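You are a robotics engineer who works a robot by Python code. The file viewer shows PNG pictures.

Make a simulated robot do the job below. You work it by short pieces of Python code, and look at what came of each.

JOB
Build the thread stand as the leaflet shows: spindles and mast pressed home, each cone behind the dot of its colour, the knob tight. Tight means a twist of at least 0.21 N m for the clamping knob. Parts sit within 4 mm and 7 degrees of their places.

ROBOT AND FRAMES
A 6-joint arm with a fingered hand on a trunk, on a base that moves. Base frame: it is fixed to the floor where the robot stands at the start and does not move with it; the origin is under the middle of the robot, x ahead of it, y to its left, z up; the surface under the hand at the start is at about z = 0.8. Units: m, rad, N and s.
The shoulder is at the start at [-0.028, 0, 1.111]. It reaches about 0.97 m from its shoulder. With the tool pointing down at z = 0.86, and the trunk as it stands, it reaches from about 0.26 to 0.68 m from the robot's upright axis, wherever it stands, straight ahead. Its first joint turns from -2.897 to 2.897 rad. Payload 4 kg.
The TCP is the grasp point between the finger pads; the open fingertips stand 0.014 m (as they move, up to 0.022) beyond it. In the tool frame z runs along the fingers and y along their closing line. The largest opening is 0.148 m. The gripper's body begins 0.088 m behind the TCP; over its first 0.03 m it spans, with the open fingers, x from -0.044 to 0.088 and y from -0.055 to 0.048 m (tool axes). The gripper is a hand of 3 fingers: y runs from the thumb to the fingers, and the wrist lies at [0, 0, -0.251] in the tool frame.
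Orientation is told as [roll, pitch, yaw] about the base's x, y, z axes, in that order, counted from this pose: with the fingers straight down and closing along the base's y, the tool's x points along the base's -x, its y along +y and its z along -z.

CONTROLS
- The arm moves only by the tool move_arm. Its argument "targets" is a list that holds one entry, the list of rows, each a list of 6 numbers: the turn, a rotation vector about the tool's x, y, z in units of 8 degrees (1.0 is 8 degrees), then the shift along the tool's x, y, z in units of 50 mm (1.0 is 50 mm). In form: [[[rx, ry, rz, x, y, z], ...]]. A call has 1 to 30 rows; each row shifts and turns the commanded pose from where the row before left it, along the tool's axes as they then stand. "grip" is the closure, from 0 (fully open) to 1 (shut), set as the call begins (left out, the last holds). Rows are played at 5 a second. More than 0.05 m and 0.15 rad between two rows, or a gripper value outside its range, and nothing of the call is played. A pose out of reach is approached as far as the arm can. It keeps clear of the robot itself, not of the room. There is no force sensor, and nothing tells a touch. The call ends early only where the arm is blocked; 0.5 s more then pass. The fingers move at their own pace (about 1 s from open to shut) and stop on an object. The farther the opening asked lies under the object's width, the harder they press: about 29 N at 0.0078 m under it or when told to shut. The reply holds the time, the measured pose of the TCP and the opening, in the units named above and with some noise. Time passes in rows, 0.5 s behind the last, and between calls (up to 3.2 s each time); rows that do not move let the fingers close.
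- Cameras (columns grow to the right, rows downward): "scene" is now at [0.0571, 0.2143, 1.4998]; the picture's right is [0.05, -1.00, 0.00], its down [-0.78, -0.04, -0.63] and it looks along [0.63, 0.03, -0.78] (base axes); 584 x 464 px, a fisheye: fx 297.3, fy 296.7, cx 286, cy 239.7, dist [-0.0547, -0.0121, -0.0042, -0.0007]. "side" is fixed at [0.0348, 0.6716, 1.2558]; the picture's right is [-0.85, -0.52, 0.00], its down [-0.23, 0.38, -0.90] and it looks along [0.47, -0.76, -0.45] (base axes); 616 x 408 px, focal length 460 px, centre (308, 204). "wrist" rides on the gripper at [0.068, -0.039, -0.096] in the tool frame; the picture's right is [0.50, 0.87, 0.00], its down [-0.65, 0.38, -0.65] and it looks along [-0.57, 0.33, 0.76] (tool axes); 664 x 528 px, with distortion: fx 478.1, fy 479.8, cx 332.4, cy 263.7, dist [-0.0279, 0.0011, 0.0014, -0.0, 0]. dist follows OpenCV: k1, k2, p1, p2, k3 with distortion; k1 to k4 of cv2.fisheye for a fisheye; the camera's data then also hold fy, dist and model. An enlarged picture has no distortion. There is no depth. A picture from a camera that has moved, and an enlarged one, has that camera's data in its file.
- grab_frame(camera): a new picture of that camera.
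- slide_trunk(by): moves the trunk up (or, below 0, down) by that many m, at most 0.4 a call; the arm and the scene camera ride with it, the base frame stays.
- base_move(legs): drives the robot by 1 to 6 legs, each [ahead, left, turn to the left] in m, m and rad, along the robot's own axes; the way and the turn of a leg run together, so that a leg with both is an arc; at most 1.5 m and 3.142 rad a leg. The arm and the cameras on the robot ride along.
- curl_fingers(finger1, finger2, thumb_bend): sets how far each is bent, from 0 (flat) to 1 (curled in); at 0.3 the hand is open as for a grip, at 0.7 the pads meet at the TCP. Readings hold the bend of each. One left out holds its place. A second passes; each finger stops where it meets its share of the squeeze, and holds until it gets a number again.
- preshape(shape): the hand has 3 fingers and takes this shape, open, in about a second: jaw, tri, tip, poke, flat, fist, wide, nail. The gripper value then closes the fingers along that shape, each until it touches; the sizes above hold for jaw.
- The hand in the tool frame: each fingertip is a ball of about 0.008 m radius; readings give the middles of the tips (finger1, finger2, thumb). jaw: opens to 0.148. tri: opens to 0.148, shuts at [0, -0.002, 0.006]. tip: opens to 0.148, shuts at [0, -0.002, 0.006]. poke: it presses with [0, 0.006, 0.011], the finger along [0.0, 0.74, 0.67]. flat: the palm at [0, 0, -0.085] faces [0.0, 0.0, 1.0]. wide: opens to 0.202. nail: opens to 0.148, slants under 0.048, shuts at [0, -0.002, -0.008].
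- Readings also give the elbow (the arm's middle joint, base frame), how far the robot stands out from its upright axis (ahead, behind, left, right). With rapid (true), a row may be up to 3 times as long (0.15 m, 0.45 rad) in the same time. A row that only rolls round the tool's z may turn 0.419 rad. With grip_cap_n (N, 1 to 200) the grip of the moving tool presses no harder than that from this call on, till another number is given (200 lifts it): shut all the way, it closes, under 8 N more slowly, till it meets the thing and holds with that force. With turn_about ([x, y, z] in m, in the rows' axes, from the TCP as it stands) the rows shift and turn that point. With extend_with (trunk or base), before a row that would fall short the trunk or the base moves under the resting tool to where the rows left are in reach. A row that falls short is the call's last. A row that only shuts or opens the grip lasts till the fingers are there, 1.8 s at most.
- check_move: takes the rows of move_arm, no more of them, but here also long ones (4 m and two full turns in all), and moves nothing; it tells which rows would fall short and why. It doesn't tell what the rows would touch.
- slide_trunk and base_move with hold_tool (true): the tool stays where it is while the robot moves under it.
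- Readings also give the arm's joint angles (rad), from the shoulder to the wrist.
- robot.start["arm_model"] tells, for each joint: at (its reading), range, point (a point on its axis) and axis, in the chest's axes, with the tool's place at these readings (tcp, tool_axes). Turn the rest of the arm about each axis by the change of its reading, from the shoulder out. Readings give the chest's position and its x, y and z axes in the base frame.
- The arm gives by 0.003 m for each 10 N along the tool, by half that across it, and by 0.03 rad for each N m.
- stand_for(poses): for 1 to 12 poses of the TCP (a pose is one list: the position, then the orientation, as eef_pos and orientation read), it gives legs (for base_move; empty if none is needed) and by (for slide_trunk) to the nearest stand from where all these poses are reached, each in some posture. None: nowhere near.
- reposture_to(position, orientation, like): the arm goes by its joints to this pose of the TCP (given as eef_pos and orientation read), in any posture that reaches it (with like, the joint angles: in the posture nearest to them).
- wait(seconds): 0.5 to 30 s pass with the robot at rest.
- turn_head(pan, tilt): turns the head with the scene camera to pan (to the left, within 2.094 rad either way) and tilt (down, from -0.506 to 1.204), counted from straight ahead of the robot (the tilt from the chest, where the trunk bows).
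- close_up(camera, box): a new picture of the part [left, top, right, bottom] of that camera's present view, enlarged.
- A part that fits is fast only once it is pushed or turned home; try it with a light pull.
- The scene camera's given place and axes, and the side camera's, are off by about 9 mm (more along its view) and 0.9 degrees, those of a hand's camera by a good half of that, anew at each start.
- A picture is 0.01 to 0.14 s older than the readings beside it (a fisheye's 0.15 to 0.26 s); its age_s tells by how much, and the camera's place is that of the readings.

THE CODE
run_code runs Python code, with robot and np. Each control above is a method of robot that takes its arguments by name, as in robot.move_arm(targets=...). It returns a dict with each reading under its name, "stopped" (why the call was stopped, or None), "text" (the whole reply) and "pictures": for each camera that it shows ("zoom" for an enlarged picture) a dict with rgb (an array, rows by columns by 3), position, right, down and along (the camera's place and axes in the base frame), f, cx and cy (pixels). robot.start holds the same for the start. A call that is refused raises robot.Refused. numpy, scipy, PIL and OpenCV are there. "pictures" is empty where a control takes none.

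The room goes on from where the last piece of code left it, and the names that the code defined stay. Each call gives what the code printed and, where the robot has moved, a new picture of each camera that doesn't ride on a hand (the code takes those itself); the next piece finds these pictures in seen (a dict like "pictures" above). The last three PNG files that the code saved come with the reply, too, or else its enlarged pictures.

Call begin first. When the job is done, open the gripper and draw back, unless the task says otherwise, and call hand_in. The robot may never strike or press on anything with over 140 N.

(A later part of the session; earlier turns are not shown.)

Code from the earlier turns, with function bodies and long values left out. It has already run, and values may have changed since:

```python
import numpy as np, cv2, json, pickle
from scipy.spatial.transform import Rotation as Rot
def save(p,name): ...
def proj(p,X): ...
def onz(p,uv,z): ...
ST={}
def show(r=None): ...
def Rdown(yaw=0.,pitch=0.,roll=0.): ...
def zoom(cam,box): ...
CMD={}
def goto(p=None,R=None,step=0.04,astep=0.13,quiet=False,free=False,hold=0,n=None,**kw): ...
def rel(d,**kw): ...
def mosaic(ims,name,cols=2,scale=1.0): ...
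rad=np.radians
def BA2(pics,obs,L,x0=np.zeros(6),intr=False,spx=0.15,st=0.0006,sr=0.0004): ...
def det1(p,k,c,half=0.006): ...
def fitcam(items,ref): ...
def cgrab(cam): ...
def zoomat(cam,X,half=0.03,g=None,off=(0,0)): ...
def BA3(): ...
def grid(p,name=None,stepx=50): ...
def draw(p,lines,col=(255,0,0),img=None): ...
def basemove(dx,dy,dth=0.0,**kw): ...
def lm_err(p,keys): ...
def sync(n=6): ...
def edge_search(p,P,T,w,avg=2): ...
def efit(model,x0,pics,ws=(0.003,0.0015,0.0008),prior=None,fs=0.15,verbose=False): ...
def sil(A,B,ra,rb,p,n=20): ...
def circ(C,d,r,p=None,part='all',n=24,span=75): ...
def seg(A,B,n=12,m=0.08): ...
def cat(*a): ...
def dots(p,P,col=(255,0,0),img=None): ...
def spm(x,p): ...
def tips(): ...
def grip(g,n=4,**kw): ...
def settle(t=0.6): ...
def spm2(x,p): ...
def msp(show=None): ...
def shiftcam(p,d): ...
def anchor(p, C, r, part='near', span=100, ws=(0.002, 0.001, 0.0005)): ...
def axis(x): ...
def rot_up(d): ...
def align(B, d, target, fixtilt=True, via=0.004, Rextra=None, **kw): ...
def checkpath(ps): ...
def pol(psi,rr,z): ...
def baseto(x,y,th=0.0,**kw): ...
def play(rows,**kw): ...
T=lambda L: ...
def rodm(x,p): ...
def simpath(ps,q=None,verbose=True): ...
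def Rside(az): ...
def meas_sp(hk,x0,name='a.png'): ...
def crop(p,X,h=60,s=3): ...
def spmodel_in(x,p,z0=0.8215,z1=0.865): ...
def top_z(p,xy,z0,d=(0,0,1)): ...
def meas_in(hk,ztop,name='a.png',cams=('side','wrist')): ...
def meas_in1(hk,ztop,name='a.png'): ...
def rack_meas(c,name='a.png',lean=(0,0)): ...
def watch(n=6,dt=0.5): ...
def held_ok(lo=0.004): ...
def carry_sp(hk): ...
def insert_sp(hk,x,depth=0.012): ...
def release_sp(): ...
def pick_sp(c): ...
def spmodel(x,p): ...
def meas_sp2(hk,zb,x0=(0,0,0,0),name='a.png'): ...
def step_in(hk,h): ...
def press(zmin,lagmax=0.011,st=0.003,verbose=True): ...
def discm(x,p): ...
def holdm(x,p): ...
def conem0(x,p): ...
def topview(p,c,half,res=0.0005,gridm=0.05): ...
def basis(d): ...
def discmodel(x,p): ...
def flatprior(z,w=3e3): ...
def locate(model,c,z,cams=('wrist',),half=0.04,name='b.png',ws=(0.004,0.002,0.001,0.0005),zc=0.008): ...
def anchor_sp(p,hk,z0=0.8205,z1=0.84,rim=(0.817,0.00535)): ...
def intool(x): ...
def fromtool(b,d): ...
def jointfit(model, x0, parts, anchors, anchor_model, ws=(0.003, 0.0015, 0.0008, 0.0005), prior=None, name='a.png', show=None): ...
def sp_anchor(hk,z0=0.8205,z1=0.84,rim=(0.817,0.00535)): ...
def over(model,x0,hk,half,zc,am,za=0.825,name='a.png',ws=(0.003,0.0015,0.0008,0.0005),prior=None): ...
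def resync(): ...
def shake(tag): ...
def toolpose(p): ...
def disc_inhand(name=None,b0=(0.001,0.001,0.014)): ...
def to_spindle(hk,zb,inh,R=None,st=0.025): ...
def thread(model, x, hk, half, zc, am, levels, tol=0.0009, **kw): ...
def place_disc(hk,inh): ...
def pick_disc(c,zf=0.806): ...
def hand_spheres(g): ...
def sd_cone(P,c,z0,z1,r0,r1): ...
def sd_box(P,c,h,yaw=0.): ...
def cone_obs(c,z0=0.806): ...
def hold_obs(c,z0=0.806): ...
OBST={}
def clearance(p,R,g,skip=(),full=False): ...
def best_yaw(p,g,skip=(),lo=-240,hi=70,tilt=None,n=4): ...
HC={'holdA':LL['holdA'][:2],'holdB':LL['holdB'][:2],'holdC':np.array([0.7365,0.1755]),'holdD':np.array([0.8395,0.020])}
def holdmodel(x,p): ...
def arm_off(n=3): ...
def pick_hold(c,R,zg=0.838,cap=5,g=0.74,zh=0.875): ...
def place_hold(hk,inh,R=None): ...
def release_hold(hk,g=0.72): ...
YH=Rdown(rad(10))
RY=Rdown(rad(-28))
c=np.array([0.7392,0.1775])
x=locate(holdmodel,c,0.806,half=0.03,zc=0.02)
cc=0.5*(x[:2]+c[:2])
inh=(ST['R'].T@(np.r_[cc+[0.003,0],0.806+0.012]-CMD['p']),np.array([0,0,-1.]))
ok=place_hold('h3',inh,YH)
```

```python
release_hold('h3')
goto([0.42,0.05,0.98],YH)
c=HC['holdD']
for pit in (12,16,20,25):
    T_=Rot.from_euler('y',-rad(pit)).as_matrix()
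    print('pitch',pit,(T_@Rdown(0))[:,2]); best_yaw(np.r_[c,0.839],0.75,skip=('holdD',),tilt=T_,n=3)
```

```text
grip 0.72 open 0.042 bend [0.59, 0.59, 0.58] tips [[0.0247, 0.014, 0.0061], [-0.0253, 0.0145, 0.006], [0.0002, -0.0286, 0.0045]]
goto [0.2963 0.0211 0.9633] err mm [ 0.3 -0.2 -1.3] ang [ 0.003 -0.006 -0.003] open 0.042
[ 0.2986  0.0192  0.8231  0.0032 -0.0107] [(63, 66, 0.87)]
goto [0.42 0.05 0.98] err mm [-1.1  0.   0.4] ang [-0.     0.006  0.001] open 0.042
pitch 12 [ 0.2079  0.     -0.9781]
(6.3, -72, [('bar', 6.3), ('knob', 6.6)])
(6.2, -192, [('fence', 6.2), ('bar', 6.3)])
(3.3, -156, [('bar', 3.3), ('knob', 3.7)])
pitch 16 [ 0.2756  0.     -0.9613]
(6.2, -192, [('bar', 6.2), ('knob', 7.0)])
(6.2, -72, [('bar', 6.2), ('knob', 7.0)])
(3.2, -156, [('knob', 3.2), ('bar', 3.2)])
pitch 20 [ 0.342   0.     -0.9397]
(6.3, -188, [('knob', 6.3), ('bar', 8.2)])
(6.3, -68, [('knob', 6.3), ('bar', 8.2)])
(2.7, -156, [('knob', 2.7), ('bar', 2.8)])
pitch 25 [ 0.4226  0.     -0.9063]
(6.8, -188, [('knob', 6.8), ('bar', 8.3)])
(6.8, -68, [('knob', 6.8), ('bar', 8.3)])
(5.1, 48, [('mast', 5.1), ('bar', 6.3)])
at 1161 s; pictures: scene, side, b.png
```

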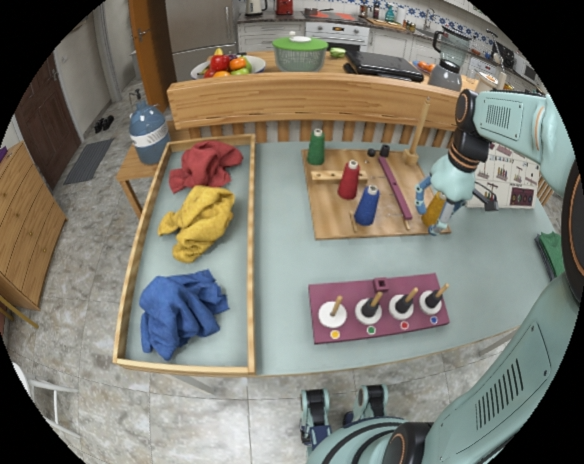

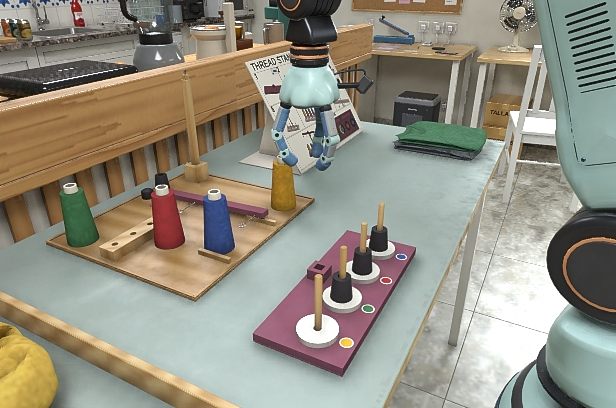

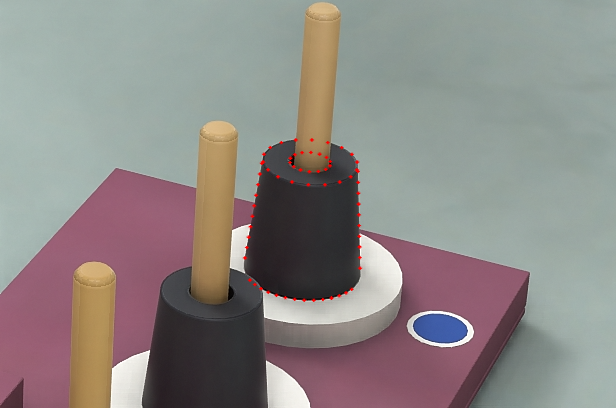

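```python
goto([0.42,0.12,0.98],YH,quiet=True)
baseto(0.11,0.06)
T_=Rot.from_euler('y',-rad(20)).as_matrix(); RY=T_@Rdown(rad(-70))
path=[(np.array([0.62,0.04,0.98]),RY),(np.array([0.76,0.03,0.96]),RY),(np.array([0.815,0.02,0.905]),RY),(np.r_[c,0.839],RY)]
print(checkpath(path))
for p,R in path: print(clearance(p,R,0.75,skip=('holdD',)))
grip(0.75,4,grip_cap_n=10)
for p,R in path[:3]: goto(p,R,step=0.03)
settle()
x=locate(holdmodel,c,0.806,half=0.04,zc=0.02)
save(cgrab('wrist'),'a.png')
```

```text
base [0.1113, 0.0554, -0.001] None tcp [0.5211 0.0249 0.9801] [0.002, 0.002, 0.178] elbow [0.1987, 0.0548, 1.3486]
('every row is in reach', 8)
[('yellow', 88.9), ('blue', 100.0)]
[('mast', 46.7), ('bar', 107.1)]
[('mast', 28.1), ('bar', 54.0)]
[('knob', 6.9), ('bar', 7.2)]
grip 0.75 open 0.0369 bend [0.6, 0.6, 0.6] tips [[0.022, 0.0136, 0.007], [-0.0229, 0.0132, 0.006], [-0.0001, -0.0275, 0.0054]]
goto [0.62 0.04 0.98] err mm [-0.7  0.5 -0.1] ang [-0.001  0.001  0.002] open 0.0369
goto [0.76 0.03 0.96] err mm [-0.3  2.6 -0.4] ang [0.    0.006 0.002] open 0.0369
goto [0.815 0.02  0.905] err mm [-0.9  0.2  0.3] ang [0.001 0.004 0.002] open 0.037
located [0.8415 0.0183 0.806 ] [(66, 66, 0.89)] rel tcp mm [27.4 -2. ]
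at 1172 s; pictures: scene, side, b.png, a.png
```

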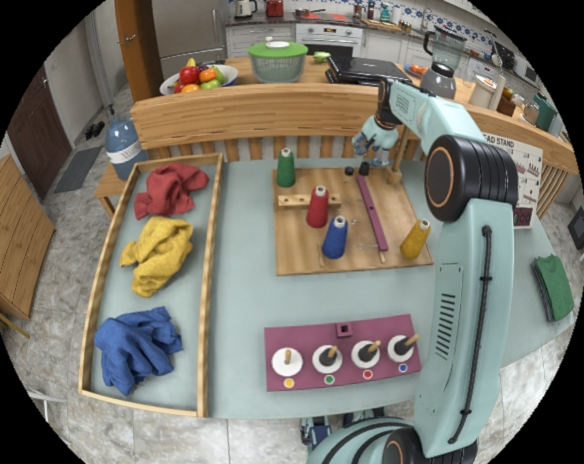

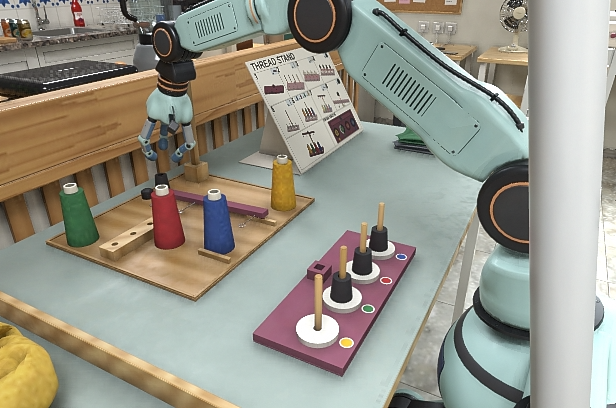

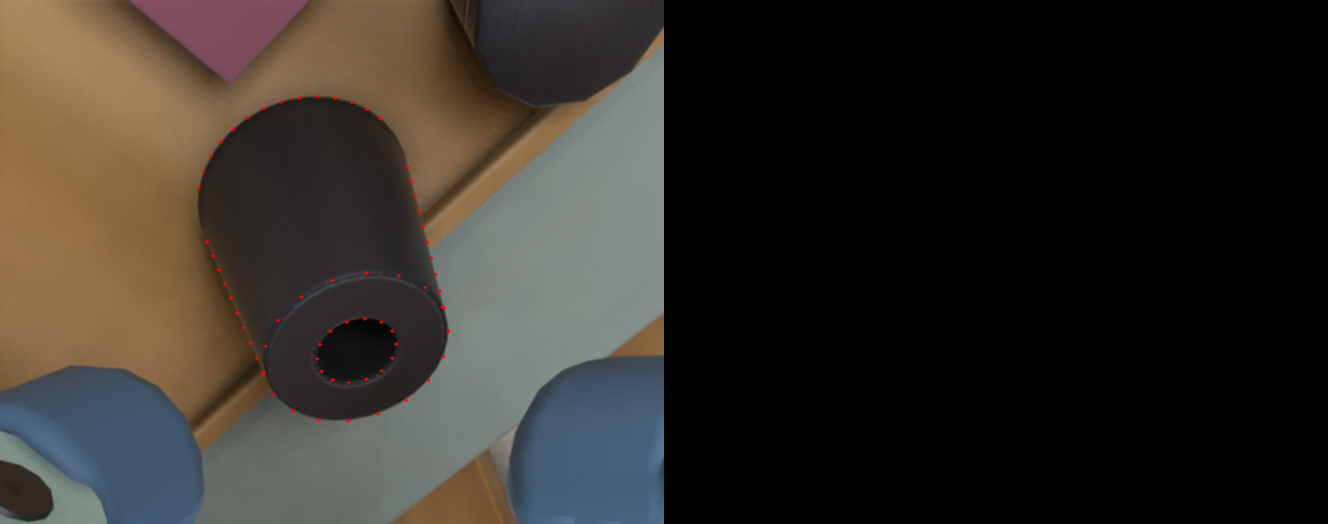

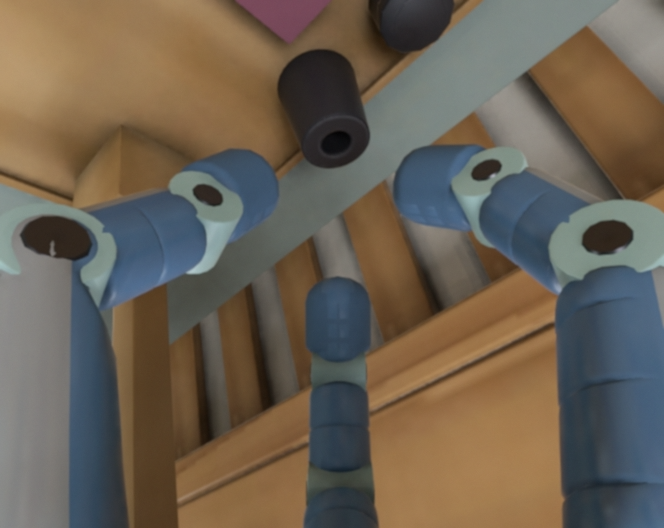

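```python
kz1=zoomat('wrist',[0.8345,0.068,0.815],0.03)
c=np.array([0.8408,0.0188]); P=np.r_[c[0]-0.002,c[1],0.839]; zt=RY[:,2]
goto(P-zt*0.035,RY,step=0.015); print(arm_off(4)); goto(P-zt*0.035,RY,quiet=True); settle()
x=locate(holdmodel,c,0.806,half=0.03,zc=0.02,name=None)
kz2=zoomat('wrist',[0.8345,0.068,0.815],0.03)
cc=0.5*(x[:2]+c); P=np.r_[cc[0]-0.002,cc[1],0.839]
goto(P,step=0.006); settle()
g0=cgrab('wrist')
grip(1.0,10,grip_cap_n=5); rel([-0.001,0,0.015],step=0.004); settle(); held_ok()
mosaic([kz1,kz2,g0,cgrab('wrist')],'a.png')
```

```text
goto [0.8268 0.0188 0.8719] err mm [ 0.7  1.5 -0.2] ang [0.    0.004 0.002] open 0.037
[ 0.5  1.2 -0.1]
located [0.8411 0.0196 0.806 ] [(66, 66, 0.85)] rel tcp mm [15.   1.3]
goto [0.8389 0.0192 0.839 ] err mm [-0.4  0.6  1.1] ang [-0.001  0.     0.002] open 0.037
grip 1.0 open 0.0265 bend [0.64, 0.63, 0.63] tips [[0.0151, 0.0093, 0.0059], [-0.0191, 0.0101, 0.0053], [0.0002, -0.0214, 0.0056]]
goto [0.8379 0.0192 0.854 ] err mm [-1.8  0.4  0.5] ang [-0.001  0.     0.002] open 0.0261
open 0.0261 [[0.0165, 0.0081, 0.0048], [-0.0176, 0.0096, 0.005], [0.0001, -0.0195, 0.0049]]
at 1182 s; pictures: scene, side, a.png
```

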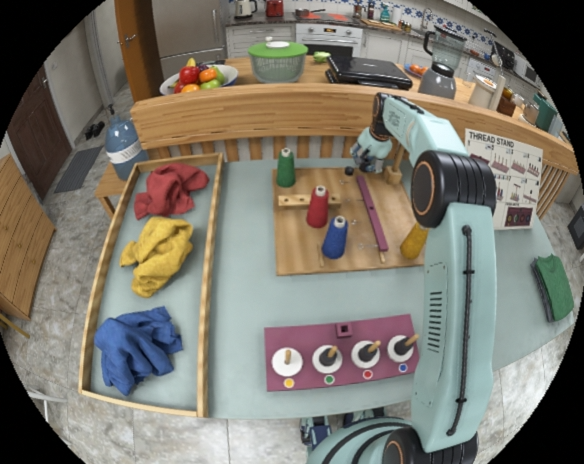

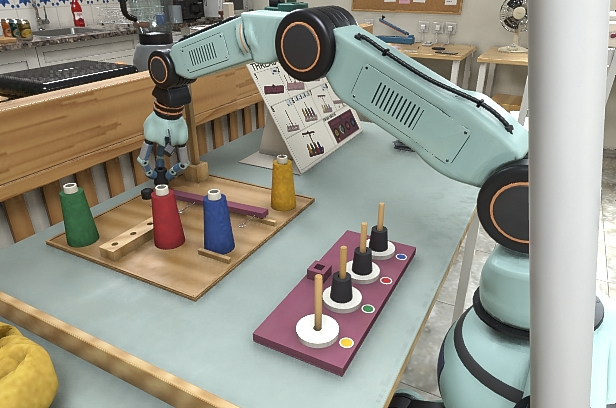

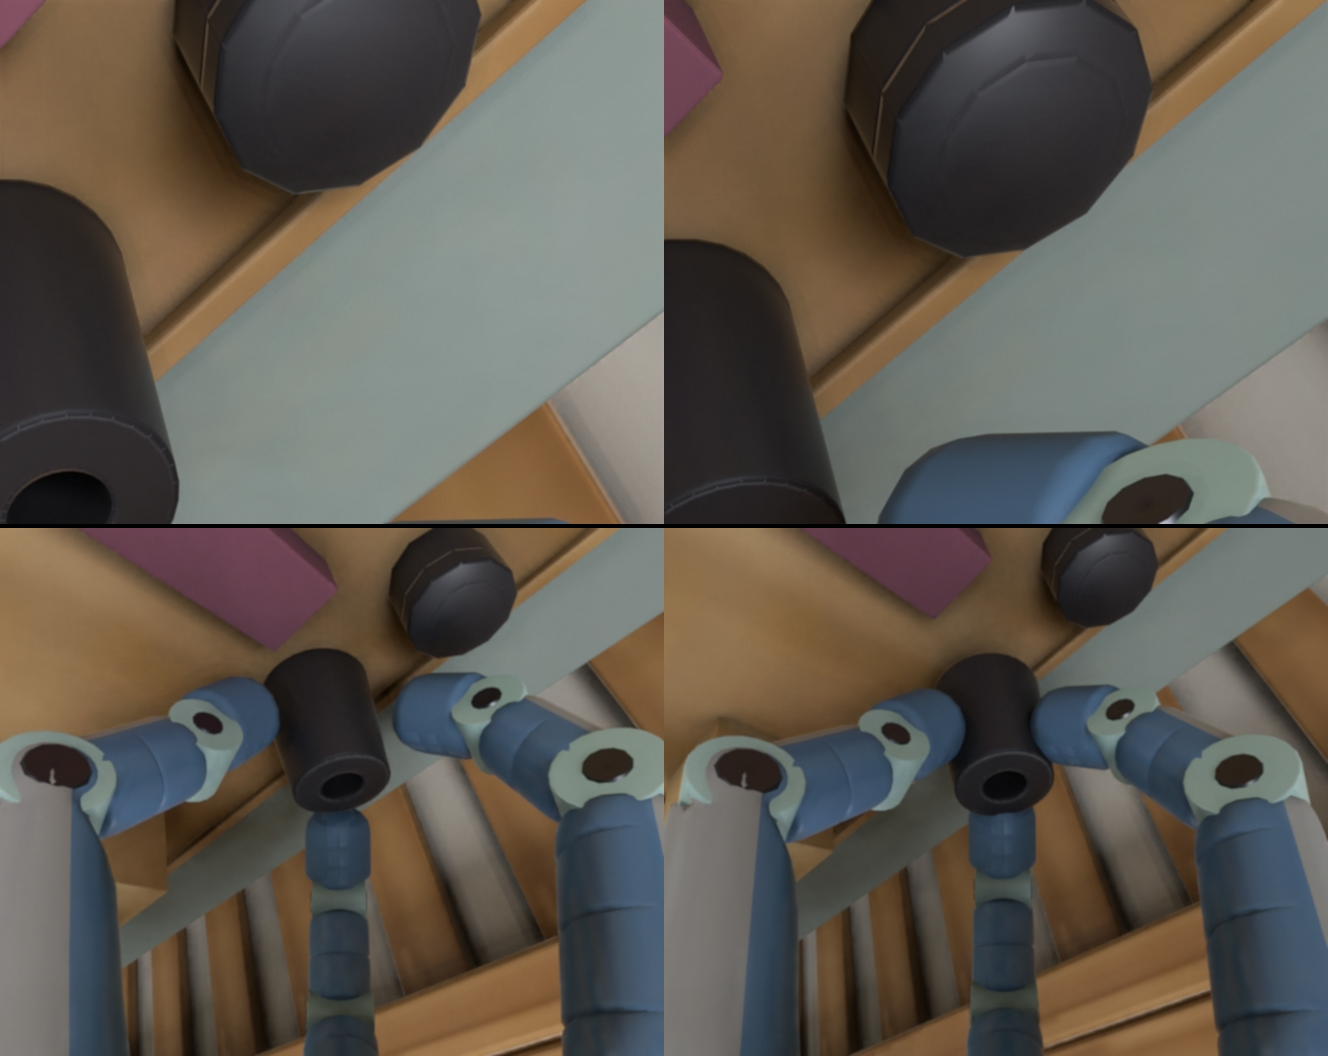

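```python
del OBST['holdD']
goto([0.825,0.02,0.89],step=0.012); goto([0.76,0.03,0.965],step=0.025); goto([0.62,0.05,0.985],step=0.03); held_ok(0.015)
baseto(0.005,0.15)
Tm=Rot.from_euler('y',-rad(10)).as_matrix()
goto([0.46,0.27,0.97],Tm@Rdown(rad(10)),step=0.03,astep=0.1); goto([0.44,0.30,0.88],step=0.02); settle(); held_ok(0.015)
gs=cgrab('side'); gw=cgrab('wrist'); X=ST['p']+ST['R']@[0,0,0.012]
pics=[zoomat('side',X,0.035,gs),zoomat('wrist',X,0.035,gw)]
mosaic(pics,'a.png')
```

```text
goto [0.825 0.02  0.89 ] err mm [-1.8 -0.7 -0.6] ang [-0.001  0.     0.002] open 0.0261
goto [0.76  0.03  0.965] err mm [-2.5  0.   1.7] ang [-0.    -0.002  0.002] open 0.0269
goto [0.62  0.05  0.985] err mm [-2.8 -1.4 -0.1] ang [-0.001 -0.002  0.003] open 0.0268
open 0.0268 [[0.0159, 0.0082, 0.0057], [-0.0171, 0.0096, 0.005], [0.0001, -0.0195, 0.0049]]
base [0.0021, 0.1476, 0.001] None tcp [0.51   0.1416 0.9844] [0.329, -0.117, -1.24] elbow [0.1013, 0.1501, 1.3476]
goto [0.46 0.27 0.97] err mm [ 0.7 -1.4  0.4] ang [-0.003  0.004 -0.002] open 0.0257
goto [0.44 0.3  0.88] err mm [ 0.3 -1.4  0.1] ang [-0.003  0.004 -0.002] open 0.025
open 0.025 [[0.0159, 0.0092, 0.0057], [-0.0171, 0.0096, 0.005], [0.0001, -0.0195, 0.0049]]
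at 1194 s; pictures: scene, side, a.png
```

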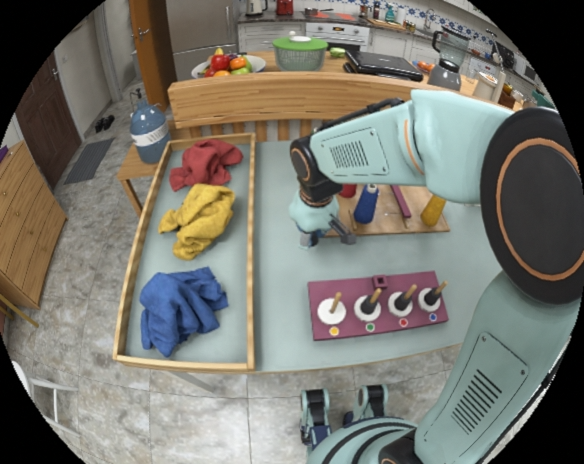

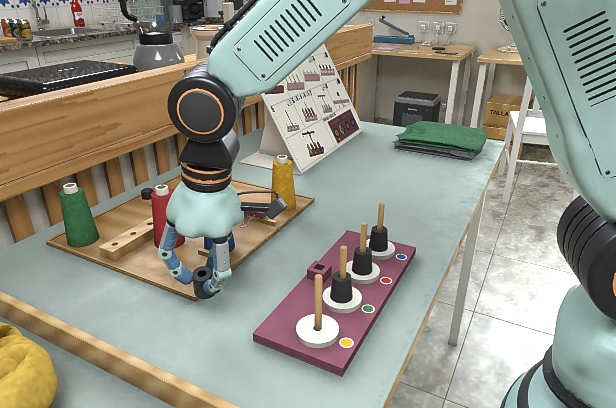

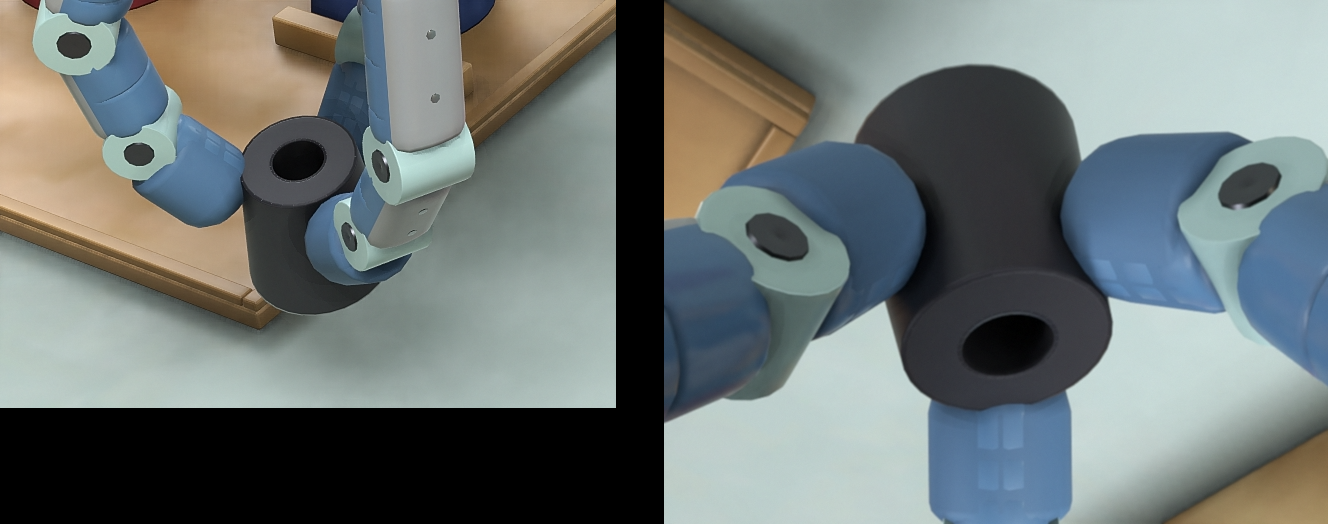

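```python
d0=RY.T@np.array([0,0,1.]); d0=0.75*d0+0.25*np.array([0,0,-1.]); d0/=np.linalg.norm(d0)
b0=np.array([0,0,0.006])-d0*0.027
x0=fromtool(b0,d0)
x,s,info=jointfit(holdmodel,x0,[('side',pics[0]),('wrist',pics[1])],[],None,ws=(0.004,0.003,0.002,0.001,0.0005),name='b.png')
print(x0,x,s,info,np.degrees(np.arctan(x[3:5])))
inh=intool(x); print(inh)
```

```text
[ 0.4445  0.2915  0.8485 -0.1239  0.2699] [ 0.4481  0.2908  0.8464 -0.1432  0.2425] [-0.001   0.0027  0.0003] [(64, 66, 0.86), (54, 66, 0.91)] [-8.1473 13.6307]
(array([-0.0006, -0.0078,  0.0347]), array([-0.0665,  0.222 , -0.9728]))
at 1194 s; pictures: b.png
```

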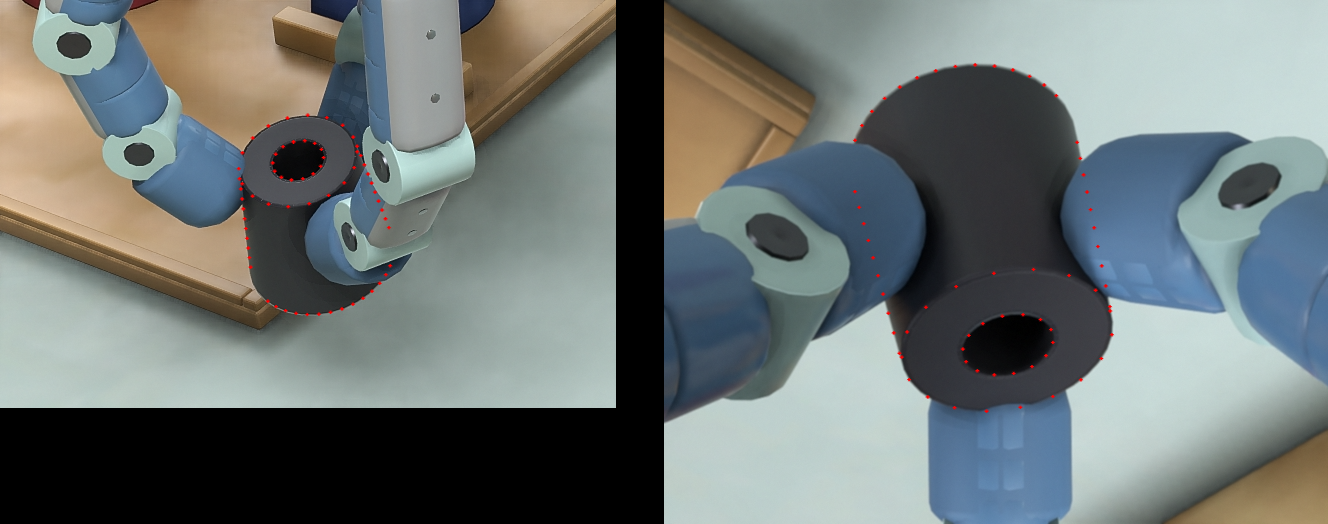

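```python
B,d=axis(x); c=np.array([0.43,0.30])
align(B,d,np.r_[c,0.815],via=0.01); print(ST['r']['orientation'])
rel([0,0,-0.0145],step=0.004); settle(); held_ok(0.015)
grip(0.72,6); zt=CMD['R'][:,2]; goto(CMD['p']-zt*0.045,step=0.012); 
goto(np.r_[c,0.885],YH); grip(0.74,4,grip_cap_n=10); settle()
x=locate(holdmodel,c,0.8005,cams=('wrist','side'),half=0.035,zc=0.02)
```

```text
[0.222, -0.07, 0.143]
goto [0.4268 0.301  0.8361] err mm [ 0.4 -1.6  1.5] ang [-0.005  0.001 -0.003] open 0.0254
open 0.0254 [[0.0165, 0.0084, 0.006], [-0.0171, 0.0096, 0.005], [0.0001, -0.0195, 0.0049]]
grip 0.72 open 0.0411 bend [0.59, 0.59, 0.59] tips [[0.025, 0.0137, 0.0064], [-0.0253, 0.0141, 0.0063], [-0.0006, -0.0291, 0.0059]]
goto [0.4252 0.2905 0.8798] err mm [ 2.4 -1.1  0.4] ang [-0.005  0.001 -0.003] open 0.0411
goto [0.43  0.3   0.885] err mm [ 1.4 -2.6  2. ] ang [-0.     0.001 -0.004] open 0.0411
grip 0.74 open 0.0372 bend [0.6, 0.6, 0.6] tips [[0.0228, 0.0142, 0.006], [-0.0232, 0.0142, 0.0057], [-0.0008, -0.0271, 0.0064]]
located [0.4277 0.3023 0.8005] [(57, 66, 0.63), (66, 66, 0.88)] rel tcp mm [-3.7  4.7]
at 1206 s; pictures: scene, side, b.png
```

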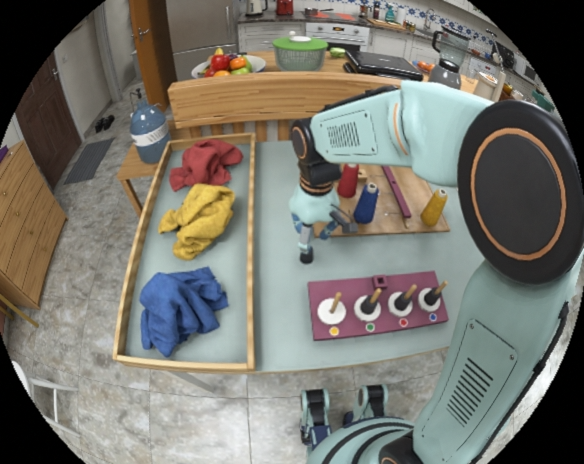

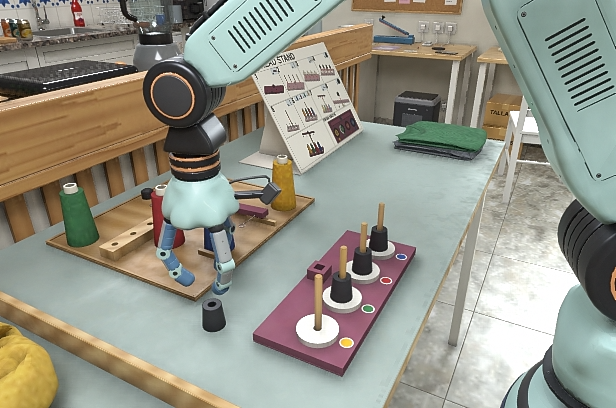

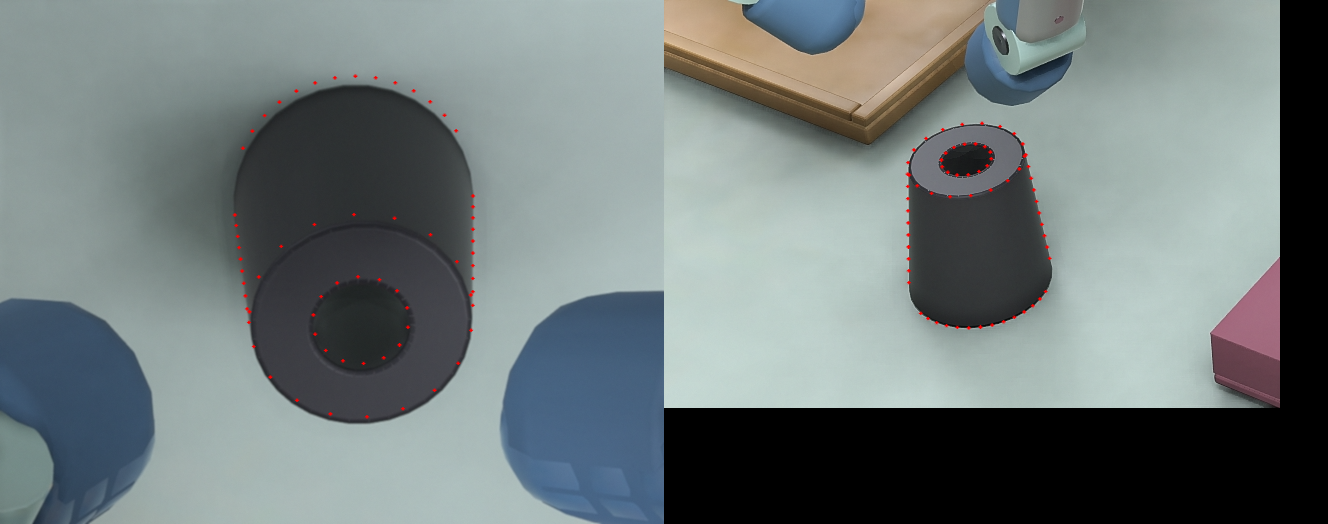

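```python
print(arm_off(4)); cc=np.array([0.428,0.3028])
goto(np.r_[cc,0.86],step=0.01); goto(np.r_[cc,0.8325],step=0.008); settle()
grip(1.0,10,grip_cap_n=5); rel([0,0,0.02],step=0.005); settle(); held_ok()
inh=(ST['R'].T@(np.r_[cc,0.8005+0.02]-CMD['p']),np.array([0,0,-1.]))
goto([0.41,0.29,0.975],step=0.025)
ok=place_hold('h0',inh,YH); print(ok)
```

```text
[ 1.1 -1.8  0.9]
goto [0.428  0.3028 0.86  ] err mm [ 0.   1.3 -1.2] ang [-0.     0.001 -0.004] open 0.0372
goto [0.428  0.3028 0.8325] err mm [ 0.9 -1.7 -0.5] ang [-0.     0.001 -0.004] open 0.0372
grip 1.0 open 0.0213 bend [0.64, 0.64, 0.64] tips [[0.0157, 0.0102, 0.0063], [-0.0163, 0.0092, 0.0058], [0.0003, -0.0176, 0.0056]]
goto [0.428  0.3028 0.8525] err mm [2.5 0.4 0.4] ang [ 0.    -0.001 -0.004] open 0.0212
open 0.0212 [[0.0169, 0.0094, 0.0059], [-0.0165, 0.0096, 0.0051], [0.0003, -0.0176, 0.0056]]
goto [0.41  0.29  0.975] err mm [1.2 0.  0.6] ang [ 0.    -0.001 -0.004] open 0.021
goto [0.2822 0.2548 0.949 ] err mm [ 0.3 -2.2  0.9] ang [-0.001  0.003 -0.006] open 0.021
open 0.021 [[0.0173, 0.0104, 0.0053], [-0.0167, 0.0092, 0.0065], [0.0003, -0.0176, 0.0056]]
off mm [-0.88 -0.44] z 0.9179 tilt [ 0.14 -0.02] wshift [ 1.6  1.1 -0.3] [(63, 66, 0.9), (55, 66, 0.95), (24, 24, 1.0)] GOOD
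off mm [0.16 0.23] z 0.9104 tilt [ 0.05 -0.06] wshift [ 0.   2.7 -0.9] [(61, 66, 0.77), (54, 66, 0.94), (24, 24, 1.0)] GOOD
off mm [0.12 0.21] z 0.9074 tilt [-0.    0.06] wshift [ 0.4  1.4 -0.9] [(60, 66, 0.85), (54, 66, 0.91), (24, 24, 1.0)] GOOD
off mm [0.29 0.16] z 0.8991 tilt [0.64 0.49] wshift [ 1.2  1.1 -0.4] [(64, 66, 0.88), (55, 66, 0.93), (24, 24, 1.0)] GOOD
goto [0.2824 0.2547 0.8581] err mm [ 1.8  1.  -0.3] ang [-0.001  0.003 -0.006] open 0.0212
open 0.0212 [[0.016, 0.0101, 0.0058], [-0.0167, 0.0092, 0.0065], [0.0003, -0.0176, 0.0056]]
True
at 1227 s; pictures: scene, side, a.png
```

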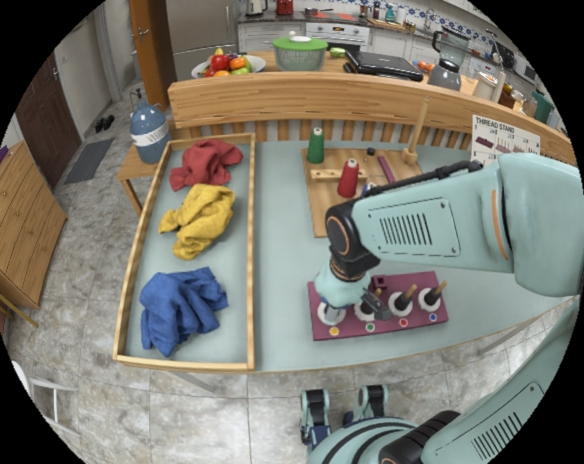

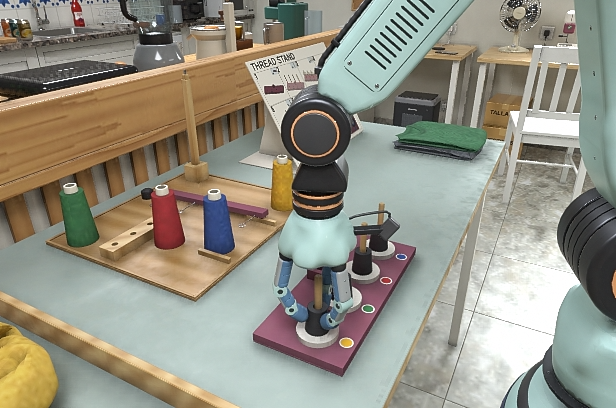

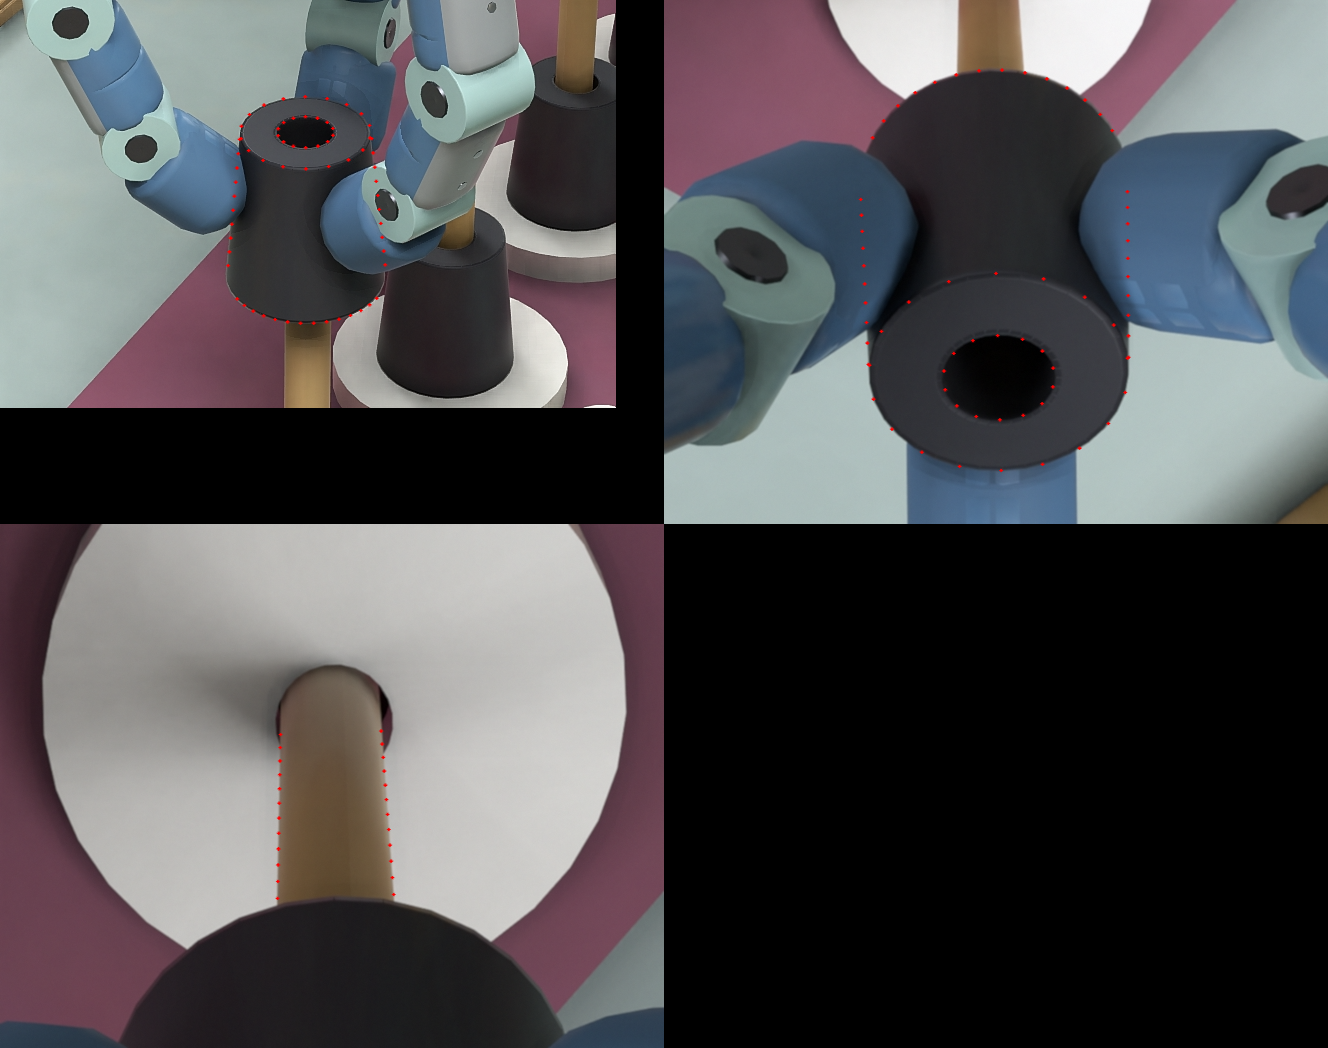

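```python
release_hold('h0')
SK=np.array([0.351,0.142,0.835]); skp=[]
for yaw,p in [(10,[0.37,0.16,0.93]),(-60,[0.385,0.13,0.93]),(-150,[0.385,0.125,0.92])]:
    goto(np.r_[p[:2],0.97],Rdown(rad(yaw)),quiet=True); goto(p,quiet=True); settle(); 
    g=cgrab('wrist'); print(proj(g,SK)); skp.append(zoomat('wrist',SK,0.03,g))
goto([0.45,0.0,0.98],YH,quiet=True)
skp.append(zoomat('side',SK,0.03))
mosaic(skp,'a.png')
save(zoom('side',[235,35,375,175]),'b.png')
```

```text
grip 0.72 open 0.0412 bend [0.59, 0.59, 0.59] tips [[0.0257, 0.0137, 0.0058], [-0.025, 0.0138, 0.0061], [-0.0003, -0.0288, 0.0062]]
goto [0.2824 0.2547 0.9581] err mm [ 1.5  1.  -0.5] ang [-0.001  0.003 -0.006] open 0.0412
[ 0.2832  0.2548  0.8243 -0.0047  0.0079] [(60, 66, 0.87)]
[[330.632   43.8503]]
[[313.7404  13.9512]]
[[242.0104 118.4959]]
at 1246 s; pictures: scene, side, a.png, b.png
```

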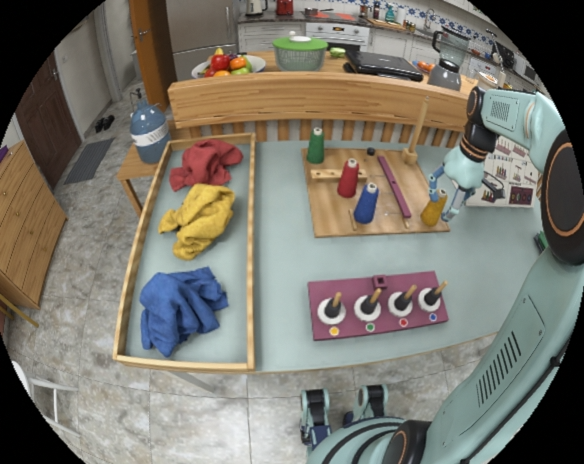

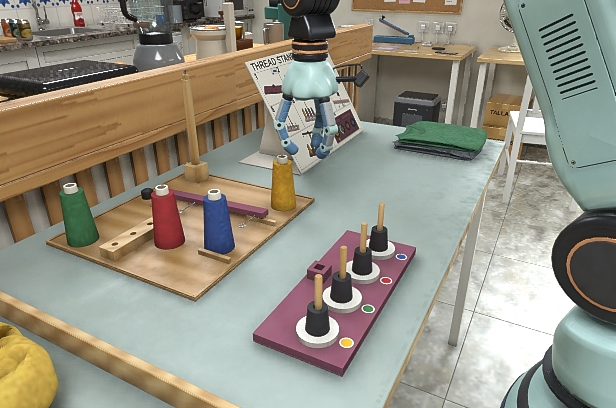

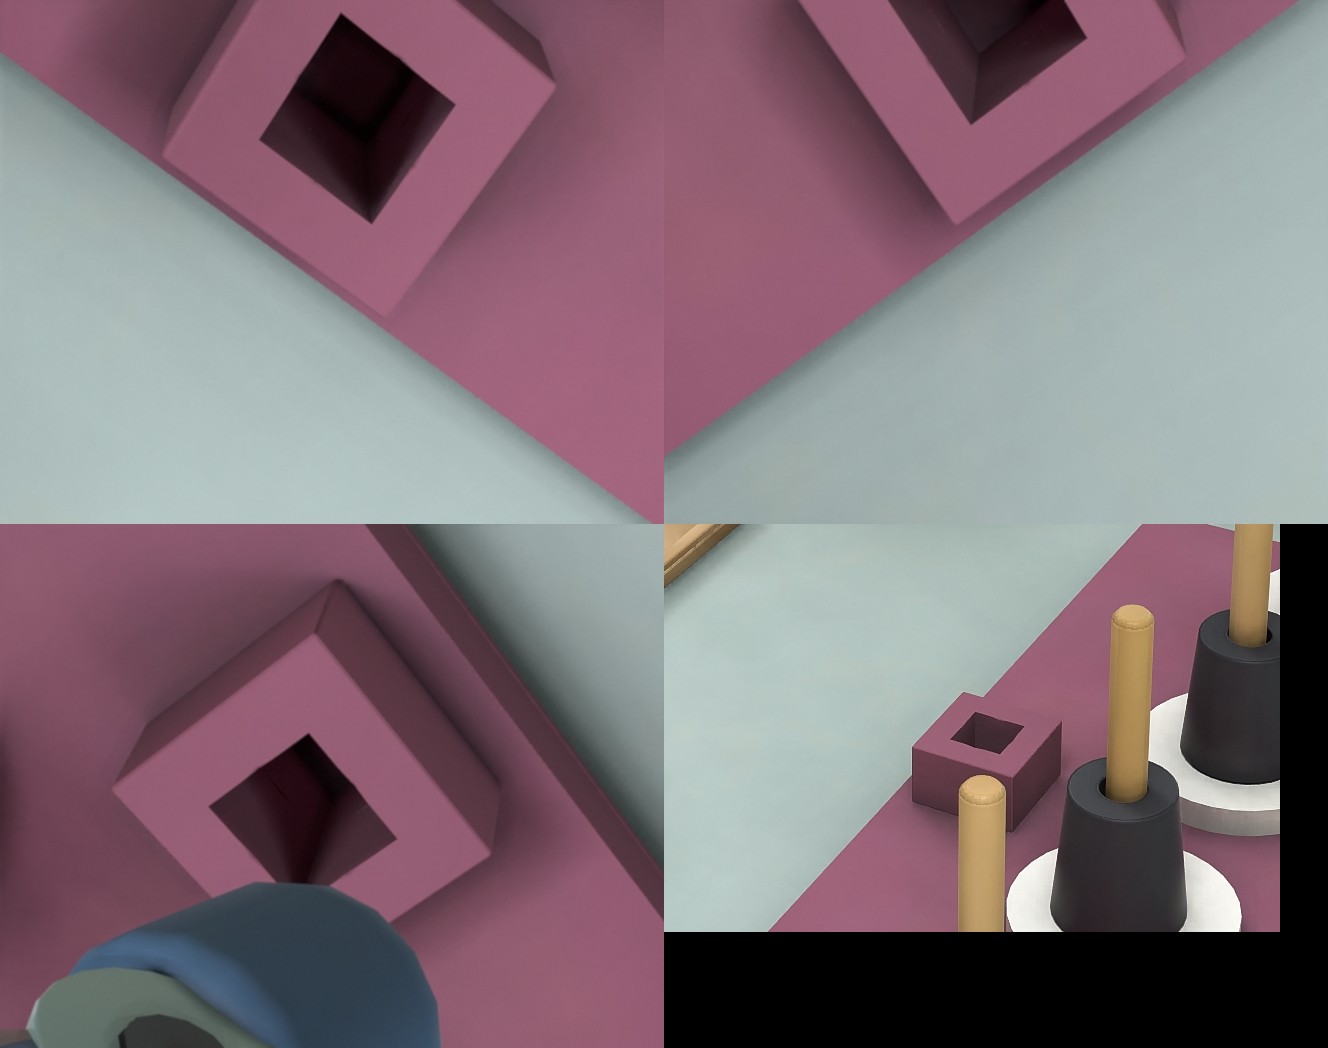

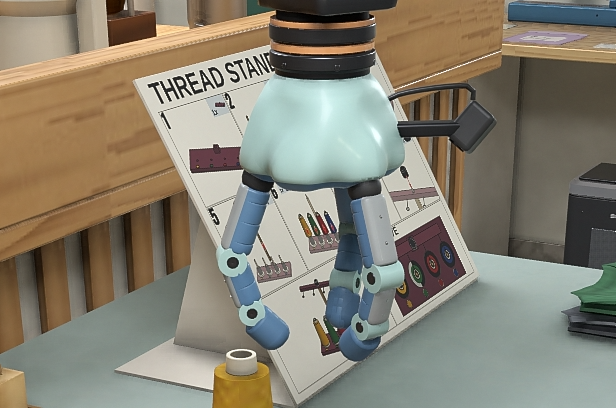

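```python
def sq(c,h,yaw,n=8,R=None):
    R=Rot.from_euler('z',yaw).as_matrix() if R is None else R
    K=[np.array(c)+R@np.array([a*h,b*h,0]) for a,b in [(1,1),(-1,1),(-1,-1),(1,-1)]]
    return cat(*[seg(K[i],K[(i+1)%4],n) for i in range(4)])
def skm(v,p):
    i=p['i']; sh=v[6+3*i:9+3*i] if i<3 else np.zeros(3)
    P,T=cat(sq(v[:3],v[4],v[3]),sq(v[:3],v[5],v[3]))
    return P+sh,T
for i,p in enumerate(skp): p['i']=i
# first guess from corners
print([onz(skp[0],u,0.835) for u in [(341,13),(455,104),(371,223),(260,139)]])
print([onz(skp[3],u,0.835) for u in [(975-664,712-524),(1023-664,724-524),(1000-664,754-524),(951-664,740-524)]])
c0=np.mean([onz(skp[0],u,0.835) for u in [(341,13),(455,104),(371,223),(260,139)]],0)
v,info=efit(skm,np.r_[c0,rad(3.65),0.008,0.0165,np.zeros(9)],skp,ws=(0.003,0.002,0.001,0.0005),prior=lambda v:v[6:]/0.0007*0.15,fs=0.1)
print(v,np.degrees(v[3]),info)
mosaic([dots(p,skm(v,p)[0]) for p in skp],'a.png')
gs=cgrab('side'); gc=cgrab('scene')
mosaic([zoomat('side',[0.8135,-0.066,1.05],0.02,gs),zoomat('side',[0.8154,-0.0685,0.84],0.02,gs),zoomat('scene',[0.8135,-0.066,1.05],0.02,gc),zoomat('scene',[0.8154,-0.0685,0.84],0.02,gc)],'b.png')
```

```text
[array([0.3394, 0.1337, 0.835 ]), array([0.3384, 0.1482, 0.835 ]), array([0.353 , 0.1491, 0.835 ]), array([0.3539, 0.1346, 0.835 ])]
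[array([0.3541, 0.1352, 0.835 ]), array([0.3403, 0.1334, 0.835 ]), array([0.3386, 0.1486, 0.835 ]), array([0.3528, 0.1498, 0.835 ])]
[ 0.3466  0.1416  0.8347  0.0648  0.0074  0.0149 -0.0002 -0.0001 -0.001   0.001   0.0012  0.0001 -0.001  -0.0011  0.    ] 3.7147953251939114 [(56, 64, 1.0), (35, 64, 1.0), (53, 64, 0.98), (60, 64, 1.0)]
at 1246 s; pictures: a.png, b.png
```

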